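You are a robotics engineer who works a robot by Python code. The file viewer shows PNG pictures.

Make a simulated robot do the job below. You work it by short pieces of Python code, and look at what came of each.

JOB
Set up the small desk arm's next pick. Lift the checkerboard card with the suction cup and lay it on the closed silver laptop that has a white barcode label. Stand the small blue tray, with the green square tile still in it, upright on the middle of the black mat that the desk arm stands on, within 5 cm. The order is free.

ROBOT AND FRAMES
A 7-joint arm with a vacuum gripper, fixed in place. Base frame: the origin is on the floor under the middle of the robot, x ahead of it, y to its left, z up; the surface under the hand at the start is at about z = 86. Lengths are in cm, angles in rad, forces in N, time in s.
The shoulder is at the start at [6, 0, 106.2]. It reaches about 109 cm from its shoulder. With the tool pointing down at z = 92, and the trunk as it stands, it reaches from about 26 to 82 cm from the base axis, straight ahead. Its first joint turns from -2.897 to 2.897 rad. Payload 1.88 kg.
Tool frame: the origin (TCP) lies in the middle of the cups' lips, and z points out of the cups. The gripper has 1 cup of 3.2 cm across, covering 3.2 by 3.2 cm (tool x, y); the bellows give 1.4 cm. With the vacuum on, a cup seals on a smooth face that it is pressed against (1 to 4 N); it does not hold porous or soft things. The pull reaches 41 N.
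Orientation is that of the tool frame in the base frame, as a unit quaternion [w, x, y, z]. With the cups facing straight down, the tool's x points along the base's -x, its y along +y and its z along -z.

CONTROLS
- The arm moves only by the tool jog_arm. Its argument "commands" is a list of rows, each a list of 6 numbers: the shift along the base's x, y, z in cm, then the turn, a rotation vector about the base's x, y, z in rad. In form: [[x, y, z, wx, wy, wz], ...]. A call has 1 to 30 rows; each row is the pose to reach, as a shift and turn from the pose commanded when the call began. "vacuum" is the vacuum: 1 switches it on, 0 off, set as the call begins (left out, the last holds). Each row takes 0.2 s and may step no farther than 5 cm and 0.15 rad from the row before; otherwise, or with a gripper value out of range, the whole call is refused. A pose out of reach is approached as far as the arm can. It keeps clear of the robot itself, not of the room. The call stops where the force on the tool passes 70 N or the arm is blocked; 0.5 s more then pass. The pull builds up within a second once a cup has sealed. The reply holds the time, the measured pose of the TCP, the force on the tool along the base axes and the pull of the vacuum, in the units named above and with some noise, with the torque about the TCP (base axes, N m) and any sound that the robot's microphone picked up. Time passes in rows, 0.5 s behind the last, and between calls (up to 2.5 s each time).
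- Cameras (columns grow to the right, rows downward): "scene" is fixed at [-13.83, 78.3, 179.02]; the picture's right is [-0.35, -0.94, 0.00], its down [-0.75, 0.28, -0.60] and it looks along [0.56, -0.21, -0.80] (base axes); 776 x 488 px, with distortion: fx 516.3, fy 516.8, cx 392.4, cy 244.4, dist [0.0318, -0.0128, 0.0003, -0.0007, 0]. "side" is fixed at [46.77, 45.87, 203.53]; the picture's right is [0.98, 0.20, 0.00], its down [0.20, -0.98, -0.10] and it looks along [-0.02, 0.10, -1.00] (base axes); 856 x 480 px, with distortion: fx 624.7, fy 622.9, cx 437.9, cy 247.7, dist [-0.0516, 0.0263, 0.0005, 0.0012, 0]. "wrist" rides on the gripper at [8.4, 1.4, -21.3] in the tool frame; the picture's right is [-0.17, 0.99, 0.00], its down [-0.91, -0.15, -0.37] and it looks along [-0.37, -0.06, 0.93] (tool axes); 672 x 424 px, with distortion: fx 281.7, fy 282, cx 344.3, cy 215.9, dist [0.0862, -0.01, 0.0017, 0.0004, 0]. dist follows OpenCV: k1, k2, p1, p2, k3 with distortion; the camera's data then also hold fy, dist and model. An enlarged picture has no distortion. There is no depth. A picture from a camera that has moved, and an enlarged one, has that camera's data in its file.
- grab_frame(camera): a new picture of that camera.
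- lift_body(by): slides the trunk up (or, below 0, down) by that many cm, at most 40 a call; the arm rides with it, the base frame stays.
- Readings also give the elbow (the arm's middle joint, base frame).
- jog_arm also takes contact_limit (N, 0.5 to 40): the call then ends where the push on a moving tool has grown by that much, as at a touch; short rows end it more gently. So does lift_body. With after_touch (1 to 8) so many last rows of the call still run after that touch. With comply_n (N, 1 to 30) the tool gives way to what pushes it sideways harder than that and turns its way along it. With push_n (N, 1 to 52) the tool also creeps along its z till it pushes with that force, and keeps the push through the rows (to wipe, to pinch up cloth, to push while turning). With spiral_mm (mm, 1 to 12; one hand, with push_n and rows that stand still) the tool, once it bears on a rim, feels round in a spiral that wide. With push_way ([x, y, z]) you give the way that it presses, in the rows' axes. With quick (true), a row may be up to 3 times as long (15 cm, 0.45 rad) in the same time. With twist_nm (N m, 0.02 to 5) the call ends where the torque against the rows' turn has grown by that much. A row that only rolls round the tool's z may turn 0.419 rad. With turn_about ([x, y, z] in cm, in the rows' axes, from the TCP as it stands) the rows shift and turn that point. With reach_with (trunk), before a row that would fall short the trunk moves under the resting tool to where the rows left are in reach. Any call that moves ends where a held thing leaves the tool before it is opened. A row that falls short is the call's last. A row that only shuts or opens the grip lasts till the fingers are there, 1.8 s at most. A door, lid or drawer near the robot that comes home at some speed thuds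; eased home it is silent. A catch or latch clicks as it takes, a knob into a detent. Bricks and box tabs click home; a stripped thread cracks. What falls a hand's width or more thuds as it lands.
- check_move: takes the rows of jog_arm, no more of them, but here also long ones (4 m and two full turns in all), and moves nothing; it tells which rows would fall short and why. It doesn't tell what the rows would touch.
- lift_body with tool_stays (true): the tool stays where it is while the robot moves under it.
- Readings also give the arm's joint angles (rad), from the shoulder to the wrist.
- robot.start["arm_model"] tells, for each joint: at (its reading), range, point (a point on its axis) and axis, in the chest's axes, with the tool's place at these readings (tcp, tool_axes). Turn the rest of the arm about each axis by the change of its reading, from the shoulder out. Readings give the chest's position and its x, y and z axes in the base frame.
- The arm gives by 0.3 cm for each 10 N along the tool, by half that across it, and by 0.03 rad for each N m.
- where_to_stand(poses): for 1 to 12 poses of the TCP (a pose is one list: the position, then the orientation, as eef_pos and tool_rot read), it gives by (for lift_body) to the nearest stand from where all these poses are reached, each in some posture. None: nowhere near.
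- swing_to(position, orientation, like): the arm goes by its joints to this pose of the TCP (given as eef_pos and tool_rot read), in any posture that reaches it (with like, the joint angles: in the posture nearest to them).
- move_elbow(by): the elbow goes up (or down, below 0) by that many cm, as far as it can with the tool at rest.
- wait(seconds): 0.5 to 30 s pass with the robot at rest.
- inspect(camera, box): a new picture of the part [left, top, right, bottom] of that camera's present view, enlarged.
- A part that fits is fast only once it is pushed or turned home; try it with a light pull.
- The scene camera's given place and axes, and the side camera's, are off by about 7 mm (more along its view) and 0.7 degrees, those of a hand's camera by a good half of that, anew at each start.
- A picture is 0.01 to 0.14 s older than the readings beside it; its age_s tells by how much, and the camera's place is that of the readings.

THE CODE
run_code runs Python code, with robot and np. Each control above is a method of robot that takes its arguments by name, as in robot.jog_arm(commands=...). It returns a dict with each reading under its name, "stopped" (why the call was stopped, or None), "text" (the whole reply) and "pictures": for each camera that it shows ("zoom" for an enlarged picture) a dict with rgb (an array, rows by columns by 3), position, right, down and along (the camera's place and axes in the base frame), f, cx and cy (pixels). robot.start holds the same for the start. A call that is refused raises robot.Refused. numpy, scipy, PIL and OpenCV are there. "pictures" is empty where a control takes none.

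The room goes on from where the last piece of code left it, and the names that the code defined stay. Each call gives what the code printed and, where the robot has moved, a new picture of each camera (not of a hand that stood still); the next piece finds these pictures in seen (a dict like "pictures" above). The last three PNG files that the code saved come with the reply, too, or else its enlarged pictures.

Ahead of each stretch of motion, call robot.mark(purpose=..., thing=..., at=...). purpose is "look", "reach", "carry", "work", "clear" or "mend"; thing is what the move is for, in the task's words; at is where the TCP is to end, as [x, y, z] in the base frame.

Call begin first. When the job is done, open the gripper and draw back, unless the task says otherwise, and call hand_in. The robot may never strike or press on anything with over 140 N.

Request:
begin()

```text
The code runs in /workdir/runs/start0.
time: 0.0
eef_pos: [5.38, 48.93, 111.79]
tool_rot: [0.0, 0.0, 1.0, -0.001]
wrist_force: [0.4, 0.0, 0.1]
moment: [0.01, 0.0, -0.01]
pull: 0.1
joint angles: [-1.581, 0.15, 0.026, 1.55, -0.517, 1.698, 1.066]
elbow: [5.96, 10.26, 144.57]
trunk travel left (down, up): [-50.5, 8.5]
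chest position: [-0.03, 0.09, 106.18]
chest axes: [[1.0, -0.0004, 0.0004], [0.0004, 1.0, -0.0011], [-0.0004, 0.0011, 1.0]]
at 0 s; pictures: scene, wrist, side
```

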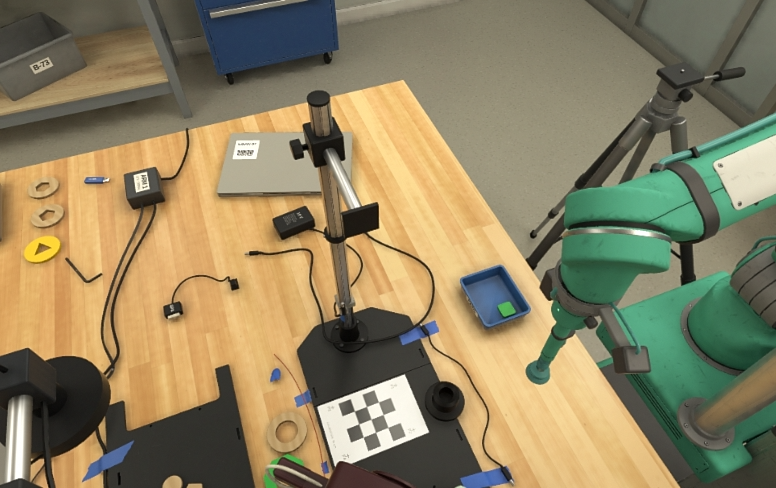

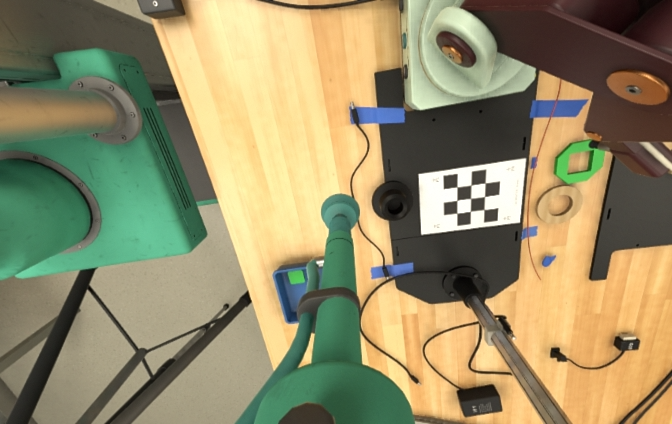

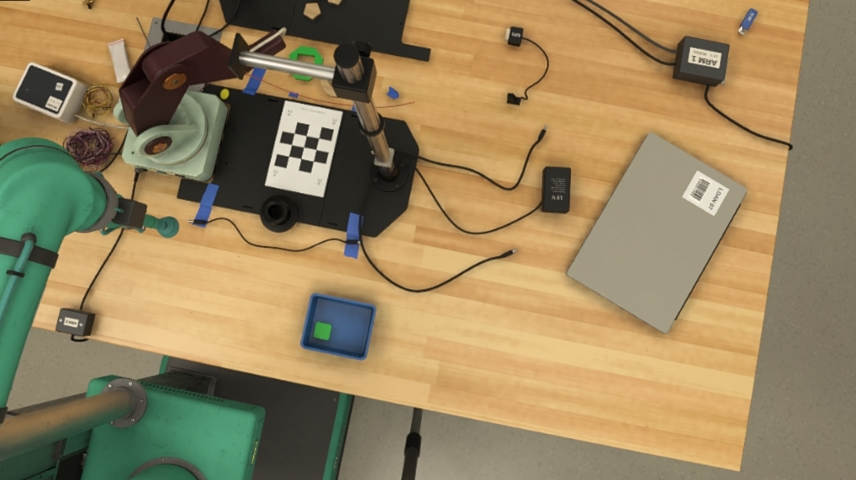

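```python
import numpy as np, cv2
from PIL import Image
print(robot.start.keys())
print(robot.start['arm_model'])
for k,v in robot.start['pictures'].items():
    print(k,{a:b for a,b in v.items() if a!='rgb'})
r=robot.inspect(camera='side',box=[160,20,460,270]); z1=r['pictures']['zoom']; print({a:b for a,b in z1.items() if a!='rgb'}, z1['rgb'].shape)
r=robot.inspect(camera='side',box=[280,275,400,375]); z2=r['pictures']['zoom']
r=robot.inspect(camera='scene',box=[260,270,540,488]); z3=r['pictures']['zoom']
```

```text
dict_keys(['stopped', 'text', 'time', 'eef_pos', 'tool_rot', 'wrist_force', 'moment', 'pull', 'joint angles', 'elbow', 'trunk travel left (down, up)', 'chest position', 'chest axes', 'pictures', 'arm_model'])
{'at': [-1.58214, 0.15027, 0.02601, 1.5502, -0.51662, 1.69803, 1.0657], 'range': [[-2.86234, 2.86234], [-1.46608, 2.05949], [-0.45379, 1.65806], [0.03491, 2.56563], [-2.86234, 2.86234], [-2.86234, 2.86234], [-3.00197, 3.00197]], 'point': [[6.04, -0.1, -17.25], [6.05, -0.12, 0.06], [6.02, 2.82, 19.66], [5.95, 10.17, 38.5], [5.8, 22.87, 40.52], [5.51, 48.57, 36.51], [5.51, 48.58, 29.51]], 'axis': [[-0.0004, 0.0011, -1.0], [-0.9999, -0.0113, 0.0004], [-0.9999, -0.0113, 0.0004], [-0.9999, -0.0113, 0.0004], [-0.0112, 0.988, -0.1539], [-0.7579, 0.4198, -0.4993], [-0.0005, 0.0011, -1.0]], 'slides': [False, False, False, False, False, False, False], 'tcp': [5.5, 48.6, 5.91], 'tool_axes': [[-1.0, 0.0004, 0.0005], [0.0004, 1.0, 0.0011], [-0.0005, 0.0011, -1.0]]}
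scene {'position': array([-13.83,  78.3 , 179.02]), 'right': array([-0.3528, -0.9357,  0.    ]), 'down': array([-0.7473,  0.2817, -0.6018]), 'along': array([ 0.5631, -0.2123, -0.7986]), 'f': 516.3, 'cx': 392.4, 'cy': 244.4, 'fy': 516.8, 'dist': array([ 0.0318, -0.0128,  0.0003, -0.0007,  0.    ]), 'model': 'radial', 'age_s': 0.075}
wrist {'position': array([ -2.9 ,  50.23, 133.24]), 'right': array([ 0.1674,  0.9858, -0.0021]), 'down': array([ 0.9142, -0.1544,  0.3746]), 'along': array([ 0.369 , -0.0645, -0.9272]), 'f': 281.7, 'cx': 344.3, 'cy': 215.9, 'fy': 282.0, 'dist': array([ 0.0862, -0.01  ,  0.0017,  0.0004,  0.    ]), 'model': 'radial', 'age_s': 0.031}
side {'position': array([ 46.77,  45.87, 203.53]), 'right': array([0.9797, 0.2006, 0.    ]), 'down': array([ 0.1996, -0.9751, -0.097 ]), 'along': array([-0.0195,  0.0951, -0.9953]), 'f': 624.7, 'cx': 437.9, 'cy': 247.7, 'fy': 622.9, 'dist': array([-0.0516,  0.0263,  0.0005,  0.0012,  0.    ]), 'model': 'radial', 'age_s': 0.062}
{'position': array([ 46.77,  45.87, 203.53]), 'right': array([0.9797, 0.2006, 0.    ]), 'down': array([ 0.1996, -0.9751, -0.097 ]), 'along': array([-0.0195,  0.0951, -0.9953]), 'f': 1175.3, 'cx': 673.0, 'cy': 436.7, 'age_s': 0.062} (479, 856, 3)
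at 0 s; pictures: 002_zoom.png, 003_zoom.png, 004_zoom.png
```

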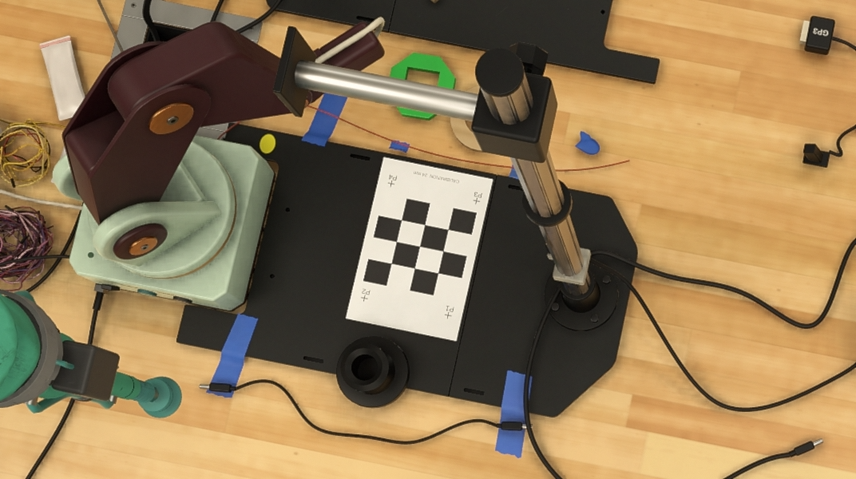

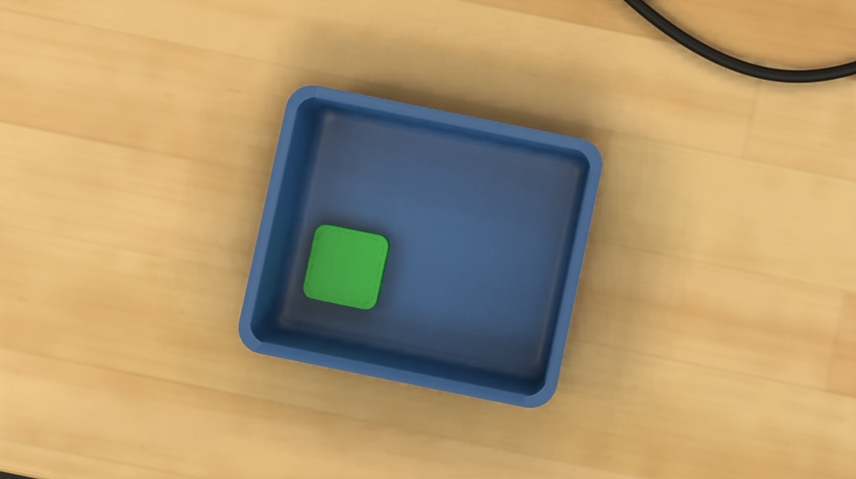

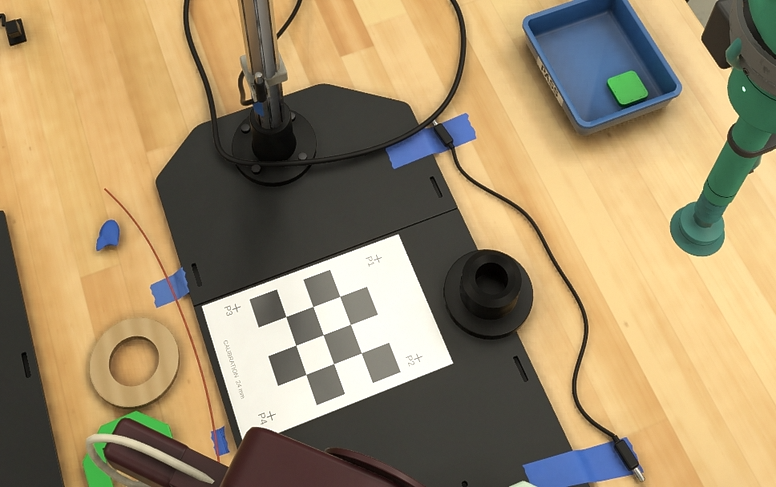

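```python
P0=robot.start['pictures']
def ray(c,u,v):
    if 'dist' in c:
        K=np.array([[c['f'],0,c['cx']],[0,c.get('fy',c['f']),c['cy']],[0,0,1]])
        x,y=cv2.undistortPoints(np.array([[[u,v]]],float),K,np.array(c['dist'],float))[0,0]
    else:
        x,y=(u-c['cx'])/c['f'],(v-c['cy'])/c['f']
    d=np.array(c['right'])*x+np.array(c['down'])*y+np.array(c['along'])
    return np.array(c['position'],float),d/np.linalg.norm(d)
def onz(c,u,v,z):
    o,d=ray(c,u,v); return o+d*(z-o[2])/d[2]
def tri(*obs):
    A=np.zeros((3,3));b=np.zeros(3);R=[]
    for c,u,v in obs:
        o,d=ray(c,u,v);M=np.eye(3)-np.outer(d,d);A+=M;b+=M@o;R.append((o,M))
    p=np.linalg.solve(A,b)
    return p.round(2),[round(float(np.linalg.norm(M@(p-o))),2) for o,M in R]
def proj(c,p):
    q=np.array(p,float)-c['position']; x,y,z=q@c['right'],q@c['down'],q@c['along']
    if 'dist' in c:
        K=np.array([[c['f'],0,c['cx']],[0,c.get('fy',c['f']),c['cy']],[0,0,1]])
        return cv2.projectPoints(np.array([[x,y,z]]),np.zeros(3),np.zeros(3),K,np.array(c['dist'],float))[0][0,0]
    return np.array([c['cx']+c['f']*x/z,c['cy']+c['f']*y/z])
r=robot.inspect(camera='scene',box=[200,70,440,260]); z4=r['pictures']['zoom']
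r=robot.inspect(camera='wrist',box=[340,60,672,330]); z5=r['pictures']['zoom']
r=robot.inspect(camera='side',box=[530,110,790,350]); z6=r['pictures']['zoom']
```

```text
at 0 s; pictures: 005_zoom.png, 006_zoom.png, 007_zoom.png
```

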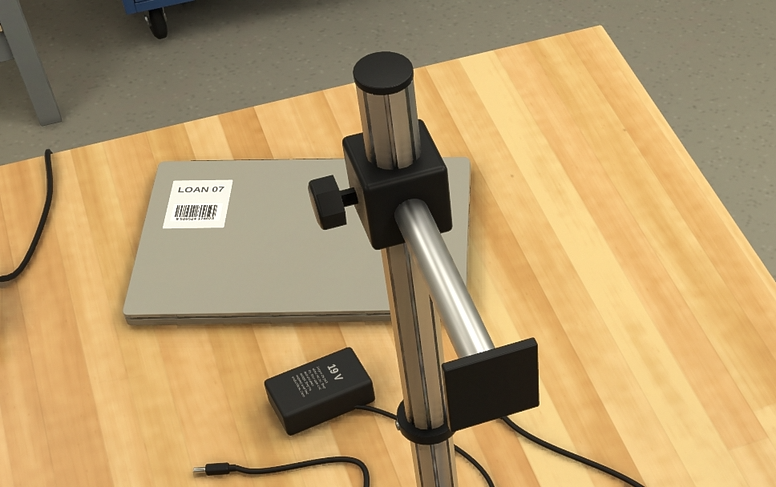

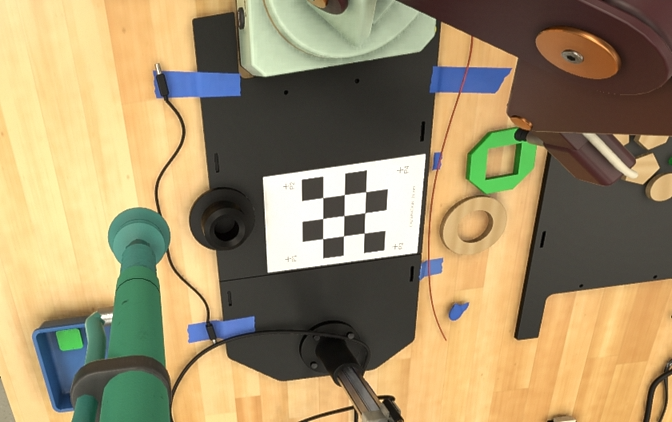

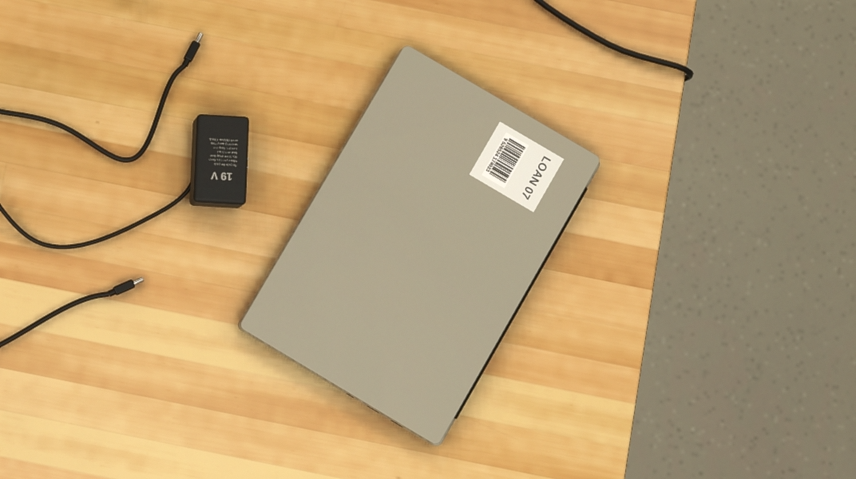

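```python
S,D,W=P0['scene'],P0['side'],P0['wrist']
pts={
'card p1':[(z1,456,341),(z3,400,235),(z5,268,272)],
'card p2':[(z1,346,318),(z3,453,363),(z5,263,177)],
'card p3':[(z1,493,179),(z3,202,306),(z5,419,253)],
'card p4':[(z1,383,157),(z5,426,154)],
'post top':[(z1,500,71),(z4,383,72)],
'plate top +y':[(z1,292,27),(z4,444,364)],
'plate top -y':[(z1,277,89),(z4,537,339)],
'tile':[(z2,346,266),(z3,628,87),(z5,69,339)],
'tray c(+x,+y)':[(z2,600,143),(z3,523,19)],
'tray c(-x,+y)':[(z2,292,86),(z3,580,133)],
'tray c(-x,-y)':[(z2,239,347),(z3,684,93),(z5,33,331)],
'lap A':[(z6,404,45),(z4,159,161)],
'lap label':[(z6,516,167),(z4,197,204)],
'lap A2':[(z6,404,45),(z4,123,316)],
'lap B':[(z6,601,158),(z4,159,161)],
'lap C':[(z6,440,446),(z4,471,157)],
'knob top':[(z1,367,367),(z3,491,277),(z5,226,228)],
'cup':[(z1,160,397),(z3,697,230)],
'ring':[(z3,134,361),(z5,474,225)],
'usb':[(z1,205,387),(z3,640,476),(z5,158,67)],
'post base':[(z1,582,297),(z3,273,146),(z5,334,350)],
'elbow disc':[(z1,172,119),(z5,573,57)],
}
for k,v in pts.items(): print(k,*tri(*v))
print(tri((z1,456,341),(z3,400,235)),tri((z1,456,341),(z5,268,272)),tri((z3,400,235),(z5,268,272)))
```

```text
card p1 [21.57 61.57 86.41] [0.76, 0.72, 1.25]
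card p2 [10.24 61.65 86.55] [0.74, 0.66, 1.14]
card p3 [21.83 78.76 86.2 ] [0.92, 0.62, 1.31]
card p4 [10.28 78.19 86.91] [1.05, 1.05]
post top [ 32.77  69.13 143.34] [0.25, 0.25]
plate top +y [ 19.67  70.83 139.28] [0.24, 0.24]
plate top -y [ 19.67  67.03 139.27] [0.17, 0.17]
tile [26.79 37.05 87.08] [0.48, 1.05, 1.37]
tray c(+x,+y) [35.75 44.45 89.93] [0.28, 0.28]
tray c(-x,+y) [23.73 44.37 89.18] [0.49, 0.49]
tray c(-x,-y) [23.75 33.57 88.98] [0.28, 0.97, 1.12]
lap A [ 73.79  79.93 108.48] [0.36, 0.36]
lap label [92.49 77.95 87.13] [0.53, 0.53]
lap A2 [79.8  87.47 87.24] [0.38, 0.38]
lap B [100.38  80.43  87.08] [0.47, 0.47]
lap C [89.72 50.11 87.06] [0.44, 0.44]
knob top [14.28 56.82 89.85] [0.72, 0.74, 1.18]
cup [  5.52  49.8  112.98] [0.29, 0.29]
ring [21.23 85.8  82.52] [0.26, 0.26]
usb [-2.18 52.11 86.84] [0.47, 0.54, 0.87]
post base [33.2  68.78 86.69] [0.64, 0.91, 1.25]
elbow disc [-1.0000e-01  7.1650e+01  1.0956e+02] [0.9, 0.9]
(array([21.39, 62.21, 87.43]), [0.2, 0.2]) (array([21.32, 61.15, 86.95]), [0.95, 0.95]) (array([23.86, 61.34, 81.76]), [0.18, 0.18])
at 0 s; pictures: none, as the robot has not moved
```

```python
a1=robot.inspect(camera='side',box=[250,90,360,205])['pictures']['zoom']
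a2=robot.inspect(camera='scene',box=[305,365,440,475])['pictures']['zoom']
a3=robot.inspect(camera='wrist',box=[405,148,540,245])['pictures']['zoom']
```

```text
at 0 s; pictures: 008_zoom.png, 009_zoom.png, 010_zoom.png
```

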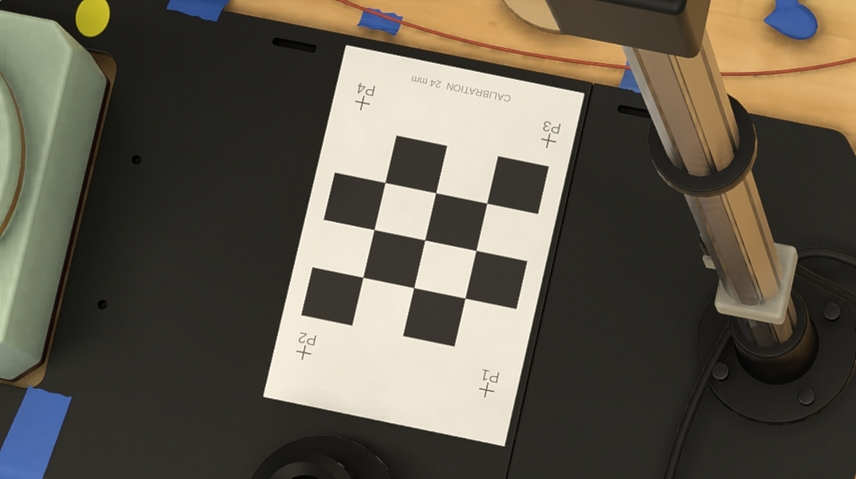

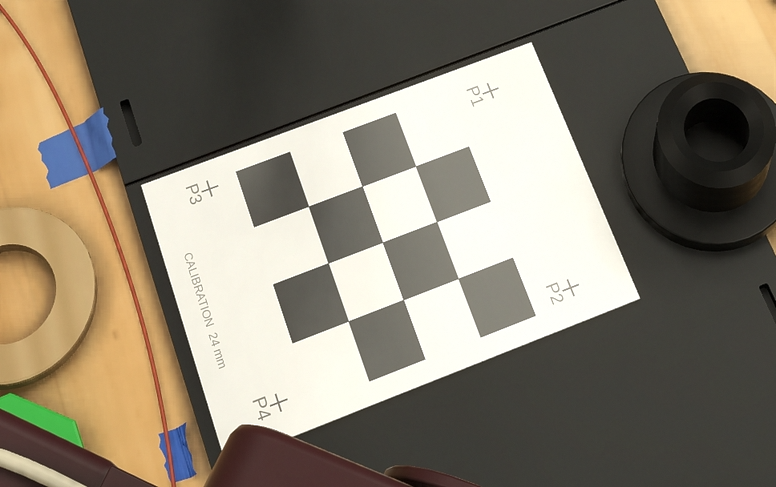

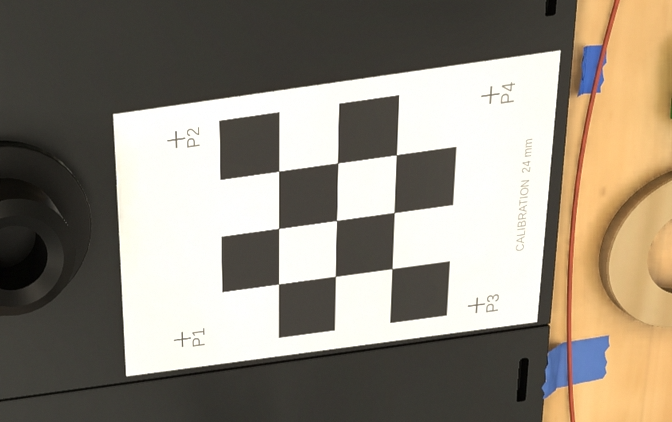

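```python
b1=robot.inspect(camera='side',box=[60,170,200,260])['pictures']['zoom']
b2=robot.inspect(camera='scene',box=[500,290,670,400])['pictures']['zoom']
b3=robot.inspect(camera='side',box=[100,10,310,215])['pictures']['zoom']
```

```text
at 0 s; pictures: 011_zoom.png, 012_zoom.png, 013_zoom.png
```

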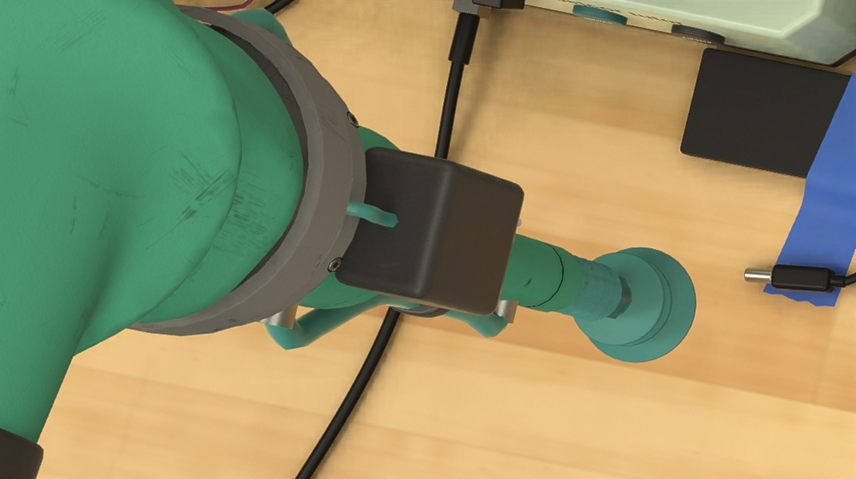

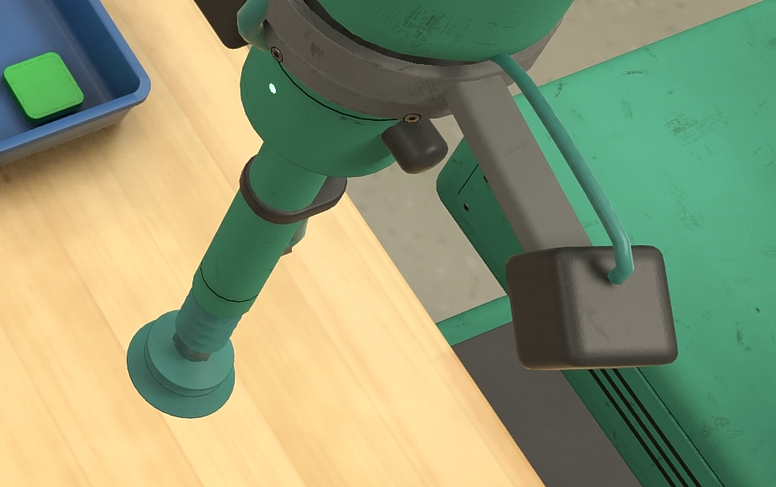

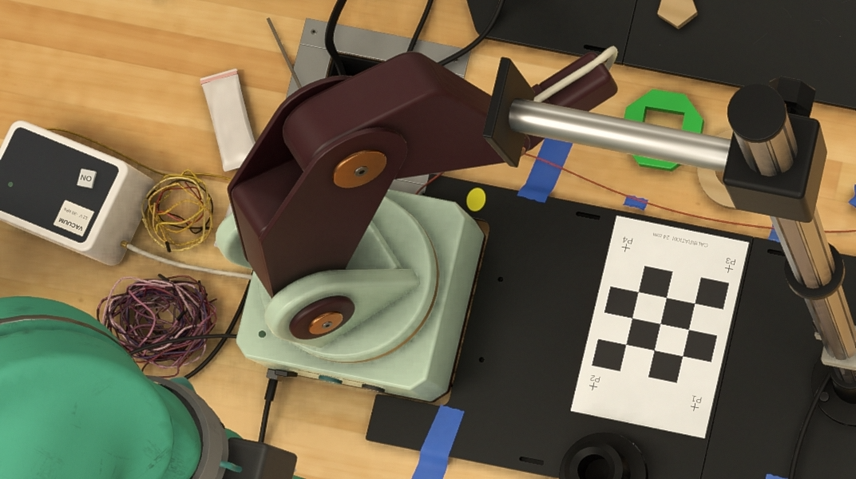

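```python
from scipy.optimize import least_squares
from scipy.spatial.transform import Rotation as Rot
for z in (z1,z2,z6,a1,b1,b3,D): z['cam']='side'
for z in (z3,z4,a2,b2,S): z['cam']='scene'
for z in (z5,a3,W): z['cam']='wrist'
OBS={
'c1':[(a1,505,446),(a2,532,42),(a3,126,376)],
'c2':[(a1,263,396),(a2,640,298),(a3,113,114)],
'c3':[(a1,584,93),(a2,141,185),(a3,538,322)],
'c4':[(a1,346,45),(a3,560,51)],
'P1':[(a1,487,390),(a2,490,91),(a3,182,339)],
'P2':[(a1,304,352),(a2,570,288),(a3,176,139)],
'P3':[(a1,549,141),(a2,210,188),(a3,477,305)],
'P4':[(a1,362,103),(a2,279,403),(a3,491,95)],
'cc':[(a1,425,240),(a2,383,242),(a3,337,221)],
'post':[(z1,500,71),(z4,383,72)],
'pl1':[(z1,292,27),(z4,444,364)],
'pl2':[(z1,277,89),(z4,537,339)],
'tile':[(z2,346,266),(z3,628,87),(z5,69,339)],
'label':[(z6,516,167),(z4,197,204)],
'lb1':[(z6,500,122),(z4,163,229)],
'lb2':[(z6,564,158),(z4,173,180)],
'lb3':[(z6,533,212),(z4,232,180)],
'lb4':[(z6,469,175),(z4,224,228)],
'lapA':[(z6,404,44),(z4,122,317)],
'lapB':[(z6,602,158),(z4,159,160)],
'lapC':[(z6,440,447),(z4,472,157)],
'knob':[(z1,367,367),(z3,491,277),(z5,226,228)],
'cup':[(b1,637,304),(b2,181,364),(W,340,213)],
'usb':[(z1,200,386),(z3,643,481),(z5,157,64)],
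'tabcorner':[(D,741,471),(z4,601,25)],
'blue':[(z1,588,143),(z3,108,235),(z5,458,311)],
}
def adj(c,prm):
    k={'side':0,'scene':1,'wrist':2}[c['cam']]; p=prm[6*k:6*k+6]
    B=np.array([c['right'],c['down'],c['along']]).T
    Bn=B@Rot.from_rotvec(p[3:]).as_matrix()
    o=dict(c);o['position']=np.array(c['position'])+B@p[:3];o['right'],o['down'],o['along']=Bn.T
    return o
KNOWN={'cup':(np.array([5.38,48.93,111.79]),0.12)}
def solve():
    names=list(OBS); x0=np.concatenate([np.zeros(18)]+[tri(*OBS[n])[0] if len(OBS[n])>1 else KNOWN[n][0] for n in names])
    def res(x):
        prm=x[:18];P=dict(zip(names,x[18:].reshape(-1,3)));r=[]
        for n in names:
            for c,u,v in OBS[n]:
                f0={'side':624,'scene':516,'wrist':282}[c['cam']]
                r+=list((proj(adj(c,prm),P[n])-[u,v])/c['f']*f0/0.5)
        for k,s in enumerate((1,1,.6)):
            r+=list(prm[6*k:6*k+3]/(np.array([.5,.5,.9])*s))+list(prm[6*k+3:6*k+6]/(0.009*s))
        for n,(p,s) in KNOWN.items(): r+=list((P[n]-p)/s)
        for n in ('c1','c2','c3','c4','P1','P2','P3','P4'): r.append((P[n][2]-P['cc'][2])/0.03)
        for n in ('lb1','lb2','lb3','lb4','lapA','lapB','lapC'): r.append((P[n][2]-P['label'][2])/0.1)
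        r.append((P['cc'][2]-P['tabcorner'][2]-0.45)/0.25)
        r.append((P['tabcorner'][2]-86)/0.6)
        return np.array(r)
    s=least_squares(res,x0,loss='soft_l1')
    return s.x[:18],dict(zip(names,s.x[18:].reshape(-1,3))),s
prm,PT,s=solve()
print(s.cost,prm.reshape(3,6).round(3))
for n in PT: print(n,PT[n].round(2))
A=lambda c:adj(c,prm)
zc=PT['cc'][2]
print('square',np.linalg.norm(onz(A(a1),549,166,zc)-onz(A(a1),302,314,zc))/4/2**.5)
for n,uv in {'mat -x-y':(177,342),'mat seam -y':(448,396),'seam +y':(497,174),'m1':(553,416),'m2':(613,366),'m3':(638,250),'m4':(612,197),'mat -x+y':(232,124),'notch':(186,305)}.items(): print(n,onz(A(z1),*uv,zc).round(1))
for k,v in pts.items():
    if 'tray' in k or 'disc' in k or 'base' in k: print(k,*tri(*[(A(c),u,w) for c,u,w in v]))
```

```text
15.462392342299898 [[ 0.008  0.215  0.081 -0.009  0.002  0.006]
 [-0.048  0.879  0.189  0.009  0.015  0.008]
 [ 0.331 -0.025 -0.376 -0.001  0.006 -0.013]]
c1 [21.73 61.1  86.29]
c2 [10.31 61.2  86.29]
c3 [21.84 78.15 86.29]
c4 [10.46 78.2  86.29]
P1 [20.37 63.51 86.28]
P2 [11.69 63.59 86.29]
P3 [20.7  75.6  86.29]
P4 [11.77 75.67 86.29]
cc [16.08 69.85 86.29]
post [ 33.02  68.37 142.65]
pl1 [ 19.83  70.22 138.37]
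pl2 [ 19.78  66.39 138.38]
tile [27.01 36.36 86.62]
label [92.86 75.95 87.1 ]
lb1 [90.63 79.94 87.09]
lb2 [97.24 77.64 87.13]
lb3 [95.14 71.94 87.11]
lb4 [88.54 74.27 87.1 ]
lapA [80.27 85.74 87.07]
lapB [100.83  78.36  87.13]
lapC [89.98 48.1  87.09]
knob [14.37 56.36 89.51]
cup [  5.4   48.89 111.81]
usb [-2.6  51.6  86.13]
tabcorner [108.4   25.86  85.68]
blue [30.59 83.74 86.06]
square 2.35884521227946
mat -x-y [-5.8 55.5 86.3]
mat seam -y [22.1 55.5 86.3]
seam +y [22.2 78.7 86.3]
m1 [32.8 55.6 86.3]
m2 [37.7 61.7 86.3]
m3 [37.8 73.8 86.3]
m4 [34.1 78.7 86.3]
mat -x+y [-5.5 78.6 86.3]
notch [-5.8 59.4 86.3]
tray c(+x,+y) [35.94 42.99 88.96] [0.09, 0.09]
tray c(-x,+y) [23.81 43.02 88.02] [0.16, 0.16]
tray c(-x,-y) [23.96 32.84 88.45] [0.11, 0.08, 0.15]
post base [33.21 68.22 86.85] [0.37, 0.18, 0.32]
elbow disc [  0.    71.44 109.59] [0.05, 0.05]
at 0 s; pictures: none, as the robot has not moved
```

```python
print('plate bottom', [onz(A(z4),449,431,z).round(1) for z in (133,134,135)])
print('desk arm tip',tri((A(b3),612,52),(A(z5),636,176),(A(z3),88,440)))
zl=87.1
LA,LB,LC,LD=[onz(A(z6),u,v,zl) for u,v in ((404,43),(602,158),(440,447),(238,326))]
print(LA,LB,LC,LD)
e1=(LC-LD+LB-LA);e1/=np.linalg.norm(e1);e2=np.cross([0,0,1],e1);print(e1,e2)
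R0=Rot.from_quat([0,1,0,0])
def q_wxyz(R): x,y,z,w=R.as_quat(); return [float(w),float(x),float(y),float(z)]
yaw=np.arctan2(e1[1],e1[0])-np.radians(89.6)
p0=np.array(robot.start['eef_pos'])
print(robot.where_to_stand(poses=[list((LA+LC)/2+[0,0,.5])+q_wxyz(R0)])['text'])
for m in (3.5,4.2):
  for th in (0,22,25,28,31,34):
    Rw=Rot.from_rotvec(e1*np.radians(th))*Rot.from_rotvec([0,0,yaw])
    p=LD+m*e1+m*e2+[0,0,1.2]
    rows=[list(np.array([35,44,97])-p0)+[0,0,yaw/2],list(p-p0)+list(Rw.as_rotvec())]
    print(m,th,p.round(1),(Rw*R0).apply([0,0,1]).round(2),robot.check_move(commands=rows)['text'])
w1=robot.inspect(camera='scene',box=[500,110,776,400])['pictures']['zoom'];w1['cam']='scene'
im=w1['rgb'].copy()
for h in (0,10,20,23.6,30.6,35,38,41):
    u=proj(A(w1),p0+[0,0,h]);cv2.circle(im,tuple(int(t) for t in u),3,(255,0,0),-1)
c=p0+[0,0,30.6];dist=(c-A(w1)['position'])@A(w1)['along']
for rr in (6,8):
    dv=c-A(w1)['position'];dv/=np.linalg.norm(dv);a=np.cross(dv,[0,0,1]);a/=np.linalg.norm(a);b=np.cross(dv,a)
    cv2.polylines(im,[np.array([proj(A(w1),c+rr*(a*np.cos(t)+b*np.sin(t))) for t in np.linspace(0,6.28,50)],np.int32)],True,(255,255,0),1)
Image.fromarray(im).save('wr.png')
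```

```text
plate bottom [array([ 20.7,  70.1, 133. ]), array([ 19.9,  70.3, 134. ]), array([ 19.2,  70.5, 135. ])]
desk arm tip (array([11.17, 87.44, 98.64]), [0.2, 0.07, 0.16])
[80.26634167 85.81598538 87.1       ] [100.81899612  78.3967865   87.1       ] [90.01729363 48.15717423 87.1       ] [69.33612938 55.66728337 87.1       ]
[ 9.40267150e-01 -3.40437494e-01  3.24054387e-16] [ 0.34043749  0.94026715 -0.        ]
by: None
3.5 0 [73.8 57.8 88.3] [ 0.  0. -1.] would fall short: row 2 (row 2: the arm is stretched; short by 13.3 cm and 0.297 rad; no clear posture reaches the last pose from here; with reach_with the robot looks for a place from which the rows are in reach)
3.5 22 [73.8 57.8 88.3] [ 0.13  0.35 -0.93] would fall short: row 2 (row 2: the arm is stretched; short by 2.1 cm and 0.052 rad; no clear posture reaches the last pose from here; it does with the tool turned by [0.122, -0.227, -0.07] rad about the base axes; with reach_with the robot looks for a place from which the rows are in reach)
3.5 25 [73.8 57.8 88.3] [ 0.14  0.4  -0.91] every row is in reach
3.5 28 [73.8 57.8 88.3] [ 0.16  0.44 -0.88] every row is in reach
3.5 31 [73.8 57.8 88.3] [ 0.18  0.48 -0.86] every row is in reach
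3.5 34 [73.8 57.8 88.3] [ 0.19  0.53 -0.83] every row is in reach
4.2 0 [74.7 58.2 88.3] [ 0.  0. -1.] would fall short: row 2 (row 2: the arm is stretched; short by 14.4 cm and 0.314 rad; no clear posture reaches the last pose from here; with reach_with the robot looks for a place from which the rows are in reach)
4.2 22 [74.7 58.2 88.3] [ 0.13  0.35 -0.93] would fall short: row 2 (row 2: the arm is stretched; short by 3.6 cm and 0.087 rad; no clear posture reaches the last pose from here; it does with the tool turned by [0.489, -0.175, 0.0] rad about the base axes; with reach_with the robot looks for a place from which the rows are in reach)
4.2 25 [74.7 58.2 88.3] [ 0.14  0.4  -0.91] would fall short: row 2 (row 2: the arm is stretched; short by 1.6 cm and 0.035 rad; no clear posture reaches the last pose from here; it does with the tool turned by [0.122, -0.227, -0.07] rad about the base axes; with reach_with the robot looks for a place from which the rows are in reach)
4.2 28 [74.7 58.2 88.3] [ 0.16  0.44 -0.88] every row is in reach
4.2 31 [74.7 58.2 88.3] [ 0.18  0.48 -0.86] every row is in reach
4.2 34 [74.7 58.2 88.3] [ 0.19  0.53 -0.83] every row is in reach
at 0 s; pictures: scene, wrist, side, wr.png
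```

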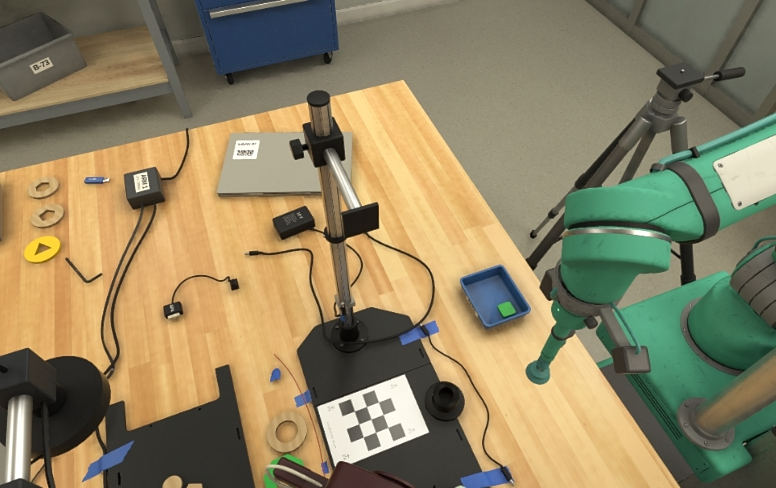

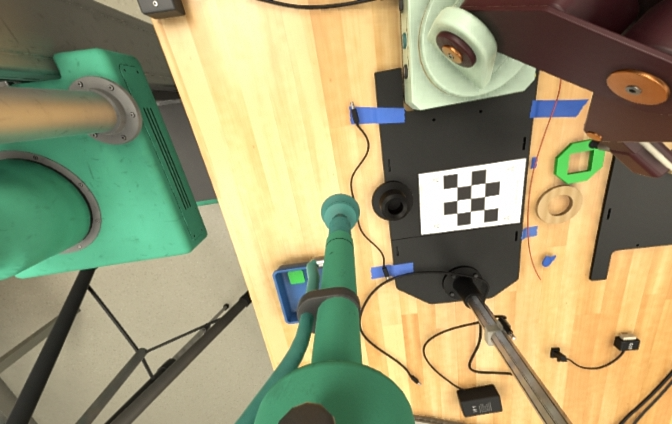

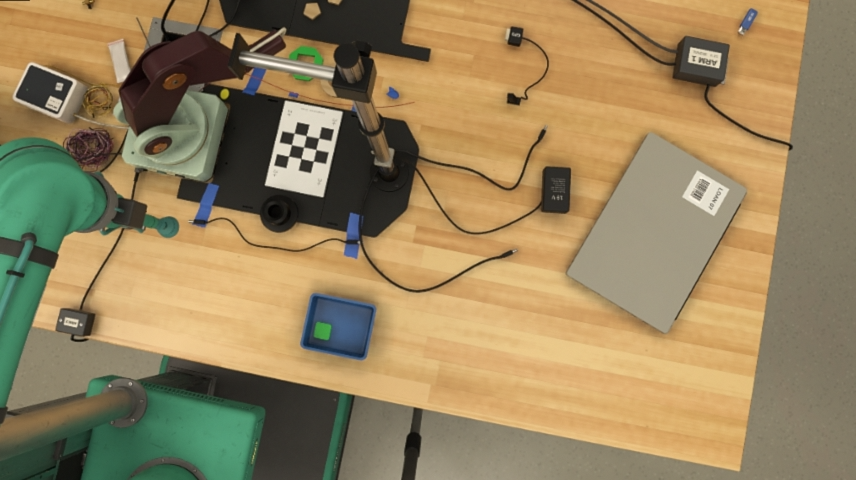

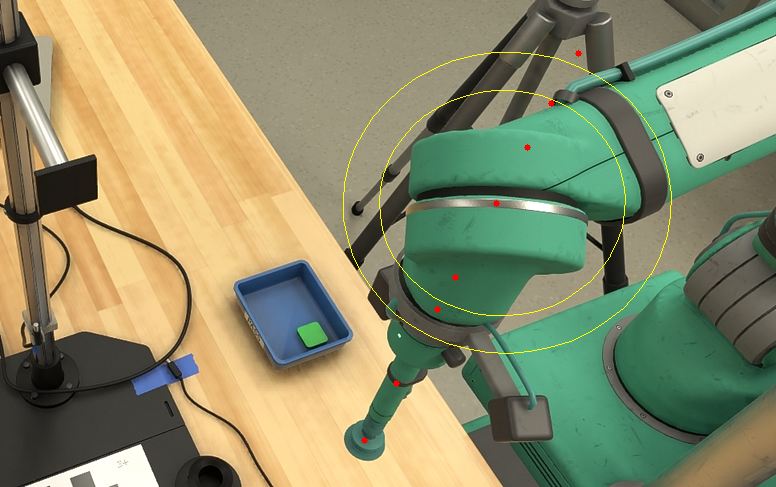

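```python
from scipy.interpolate import PchipInterpolator
cmd_p=p0.copy(); cmd_R=Rot.identity()   # commanded pose; cmd_R is the turn from the start orientation
def RW(y,t): return Rot.from_rotvec(e1*t)*Rot.from_rotvec([0,0,y])
cmd_a=np.array([0.,0.])
def plan(wps,step=3.5,astep=0.11):
    Wp=np.array([list(cmd_p)+list(cmd_a)]+[list(w) for w in wps],float)
    def cost(X): d=np.diff(X,axis=0); return np.maximum(np.linalg.norm(d[:,:3],axis=1)/step,np.linalg.norm(d[:,3:],axis=1)/astep)
    s=np.r_[0,np.cumsum(cost(Wp))]; X=PchipInterpolator(s,Wp)(np.linspace(0,s[-1],600))
    L=np.r_[0,np.cumsum(cost(X))]
    n=int(np.ceil(L[-1]))+2
    v=np.minimum(1,np.minimum(np.arange(1,n+1),np.arange(n,0,-1))/3); t=np.cumsum(v)/v.sum()*L[-1]
    Y=np.array([np.interp(t,L,X[:,i]) for i in range(5)]).T
    Rc=RW(*cmd_a)
    return Y,[[float(a) for a in list(y[:3]-cmd_p)+list((RW(*y[3:])*Rc.inv()).as_rotvec())] for y in Y]
def go(wps,step=3.5,astep=0.11,**kw):
    global cmd_p,cmd_a,last
    Y,rows=plan(wps,step,astep)
    last=robot.jog_arm(commands=rows,**kw); print(last['text'])
    cmd_a=Y[-1,3:].copy()
    cmd_p=Y[-1,:3].copy() if last['stopped'] is None else np.array(last['eef_pos'])
    return last
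wps=[[16,53.5,95,0,0],[19.0,61,91,0,0],[19.45,63.4,88.6,0,0]]
Y,rows=plan(wps);print(Y.round(1));t=robot.check_move(commands=rows)['text'];print(t)
if 'every row' in t:
    robot.mark(purpose='reach',thing='checkerboard card',at=[19.45,63.4,86.3])
    go(wps)
```

```text
[[  5.9  48.9 110.8   0.    0. ]
 [  7.1  49.  109.    0.    0. ]
 [  8.8  49.3 106.1   0.    0. ]
 [ 10.5  49.9 103.3   0.    0. ]
 [ 12.2  50.7 100.6   0.    0. ]
 [ 13.9  51.8  98.    0.    0. ]
 [ 15.6  53.2  95.5   0.    0. ]
 [ 17.1  55.4  93.6   0.    0. ]
 [ 18.2  58.3  92.4   0.    0. ]
 [ 19.   61.1  90.9   0.    0. ]
 [ 19.3  62.7  89.4   0.    0. ]
 [ 19.4  63.4  88.6   0.    0. ]]
every row is in reach
time: 3.5
eef_pos: [19.34, 63.17, 88.87]
tool_rot: [0.0, 0.0, 1.0, -0.001]
wrist_force: [0.3, -0.4, 0.1]
moment: [-0.04, 0.0, -0.01]
pull: 0.1
joint angles: [-1.361, 0.634, 0.152, 1.255, -0.363, 1.299, 0.998]
elbow: [12.08, 27.99, 133.26]
joints allow a turn about the tool's z of: [1.92, -4.014]
trunk travel left (down, up): [-50.5, 8.5]
chest position: [-0.0, 0.14, 106.18]
chest axes: [[1.0, 0.0, 0.0001], [0.0, 1.0, -0.0016], [-0.0001, 0.0016, 1.0]]
at 4 s; pictures: scene, wrist, side
```

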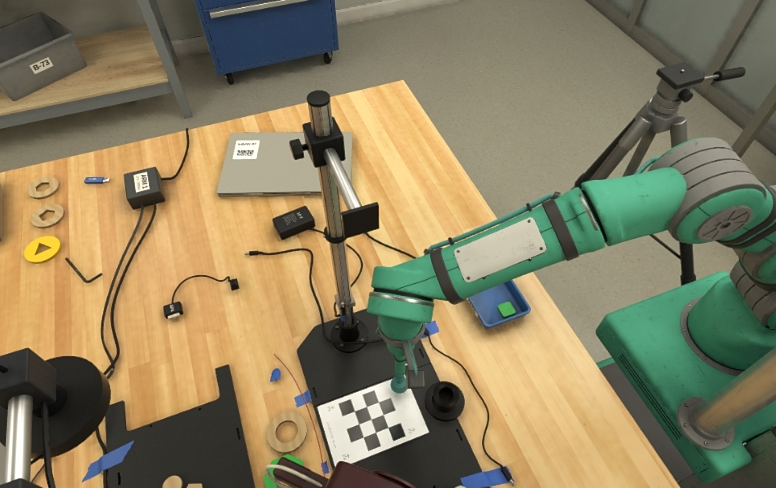

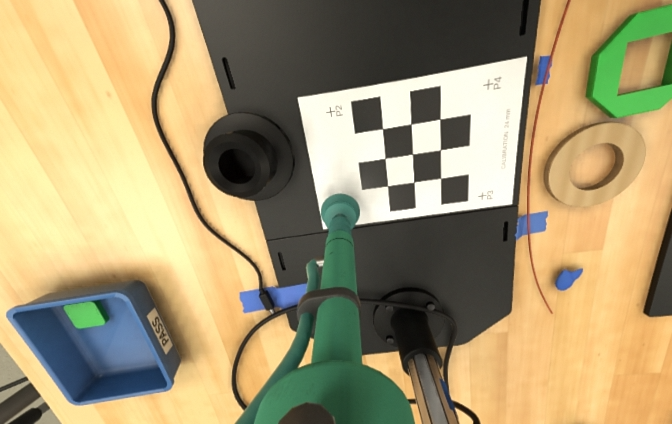

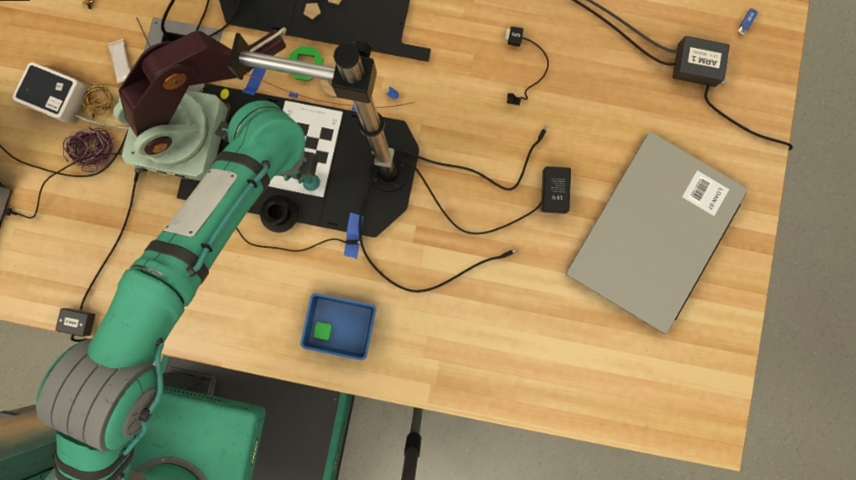

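```python
def zoom(cam,box):
    r=robot.inspect(camera=cam,box=box); z=r['pictures']['zoom']; z['cam']=cam; z['reply']={k:v for k,v in r.items() if k!='pictures'}; return z
W2=dict(seen['wrist']);W2['cam']='wrist'
c1=zoom('wrist',[280,45,545,245]);print(c1['reply'],c1['position'],W2['position'])
c2=zoom('side',[0,150,140,270])
c3=zoom('wrist',[0,270,200,415])
```

```text
{'stopped': None, 'text': '2.17 times; it has an f, cx and cy of its own', '2.17 times; it has an f, cx and cy of its own': ''} [ 11.09  64.56 110.15] [ 11.09  64.56 110.15]
at 4 s; pictures: 032_zoom.png, 033_zoom.png, 034_zoom.png
```

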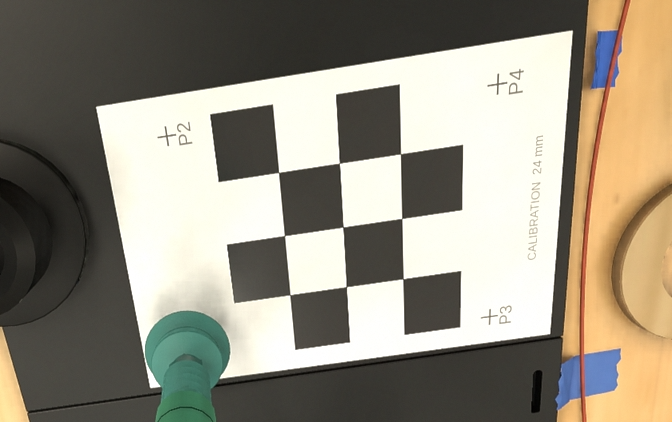

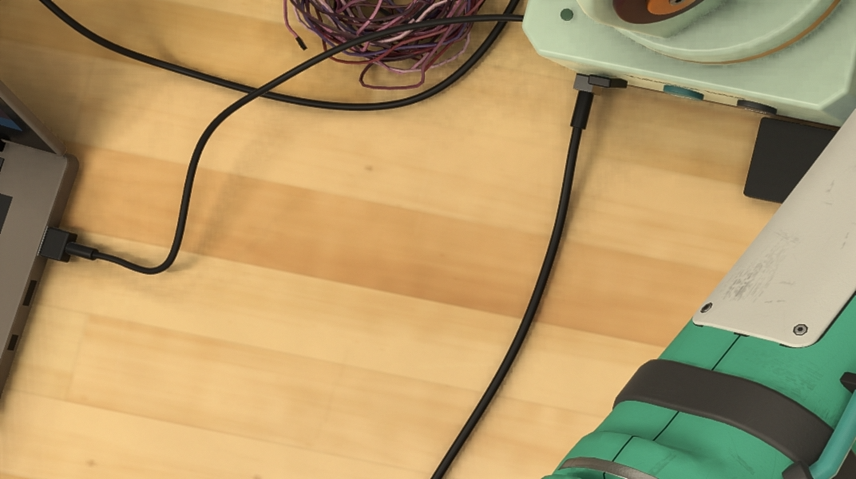

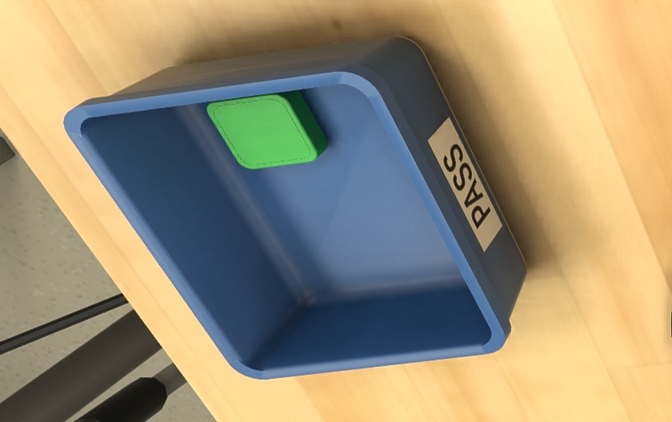

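```python
OBS['c2'].append((c1,96,106));OBS['c4'].append((c1,573,30));OBS['c3'].append((c1,550,334));OBS['c1'].append((c1,150,388))
OBS['P2'].append((c1,167,136));OBS['P4'].append((c1,498,84));OBS['P3'].append((c1,490,317));OBS['cc'].append((c1,344,227))
prm,PT,s=solve();print(s.cost,prm.reshape(3,6).round(3))
for n in PT: print(n,PT[n].round(2))
tcp_now=np.array(c1['position'])+[8.4,-1.4,-21.3];print(tcp_now,proj(A(c1),tcp_now),'seen ~ (187,351)')
print(onz(A(c1),187,351,tcp_now[2]))
```

```text
16.212063824160566 [[ 0.051  0.253  0.004 -0.007  0.002  0.002]
 [ 0.144  0.871  0.055  0.009  0.011  0.007]
 [ 0.238 -0.029 -0.354 -0.001  0.011 -0.016]]
c1 [21.7  61.25 86.33]
c2 [10.27 61.31 86.33]
c3 [21.77 78.31 86.33]
c4 [10.35 78.34 86.33]
P1 [20.34 63.67 86.33]
P2 [11.66 63.7  86.33]
P3 [20.63 75.77 86.33]
P4 [11.7  75.8  86.33]
cc [16.01 70.   86.33]
post [ 32.97  68.45 142.72]
pl1 [ 19.77  70.26 138.44]
pl2 [ 19.73  66.43 138.44]
tile [27.08 36.53 86.59]
label [92.83 76.37 87.19]
lb1 [90.58 80.35 87.18]
lb2 [97.21 78.07 87.22]
lb3 [95.12 72.36 87.2 ]
lb4 [88.5  74.67 87.19]
lapA [80.2  86.12 87.16]
lapB [100.79  78.81  87.22]
lapC [90.02 48.5  87.17]
knob [14.36 56.48 89.52]
cup [  5.4   48.91 111.81]
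usb [-2.59 51.66 86.14]
tabcorner [108.52  26.32  85.71]
blue [30.49 83.95 86.15]
[19.49 63.16 88.85] [184.58607326 356.80407367] seen ~ (187,351)
[19.26732203 63.28947977 88.85      ]
at 4 s; pictures: none, as the robot has not moved
```

```python
rows=[[0,min(0.2,0.07*i),-0.4*i,0,0,0] for i in range(1,11)]
last=robot.jog_arm(commands=rows,vacuum=1,contact_limit=3.5);print(last['text'],last['stopped'])
```

```text
time: 5.4
eef_pos: [19.38, 63.36, 86.79]
tool_rot: [0.0, 0.0, 1.0, -0.002]
wrist_force: [0.1, 0.1, 0.7]
moment: [0.04, 0.0, -0.01]
pull: 40.7
joint angles: [-1.361, 0.66, 0.168, 1.246, -0.351, 1.26, 1.014]
elbow: [12.15, 28.7, 132.36]
joints allow a turn about the tool's z of: [1.92, -4.014]
trunk travel left (down, up): [-50.5, 8.5]
chest position: [-0.05, 0.02, 106.11]
chest axes: [[1.0, 0.0, 0.0006], [0.0, 1.0, -0.0003], [-0.0006, 0.0003, 1.0]]
stopped in row 7: the force on the tool changed by as much as was asked; the commanded pose now lies on the row's line, as far along as the tool got stopped in row 7: the force on the tool changed by as much as was asked; the commanded pose now lies on the row's line, as far along as the tool got
at 5 s; pictures: scene, wrist, side
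```

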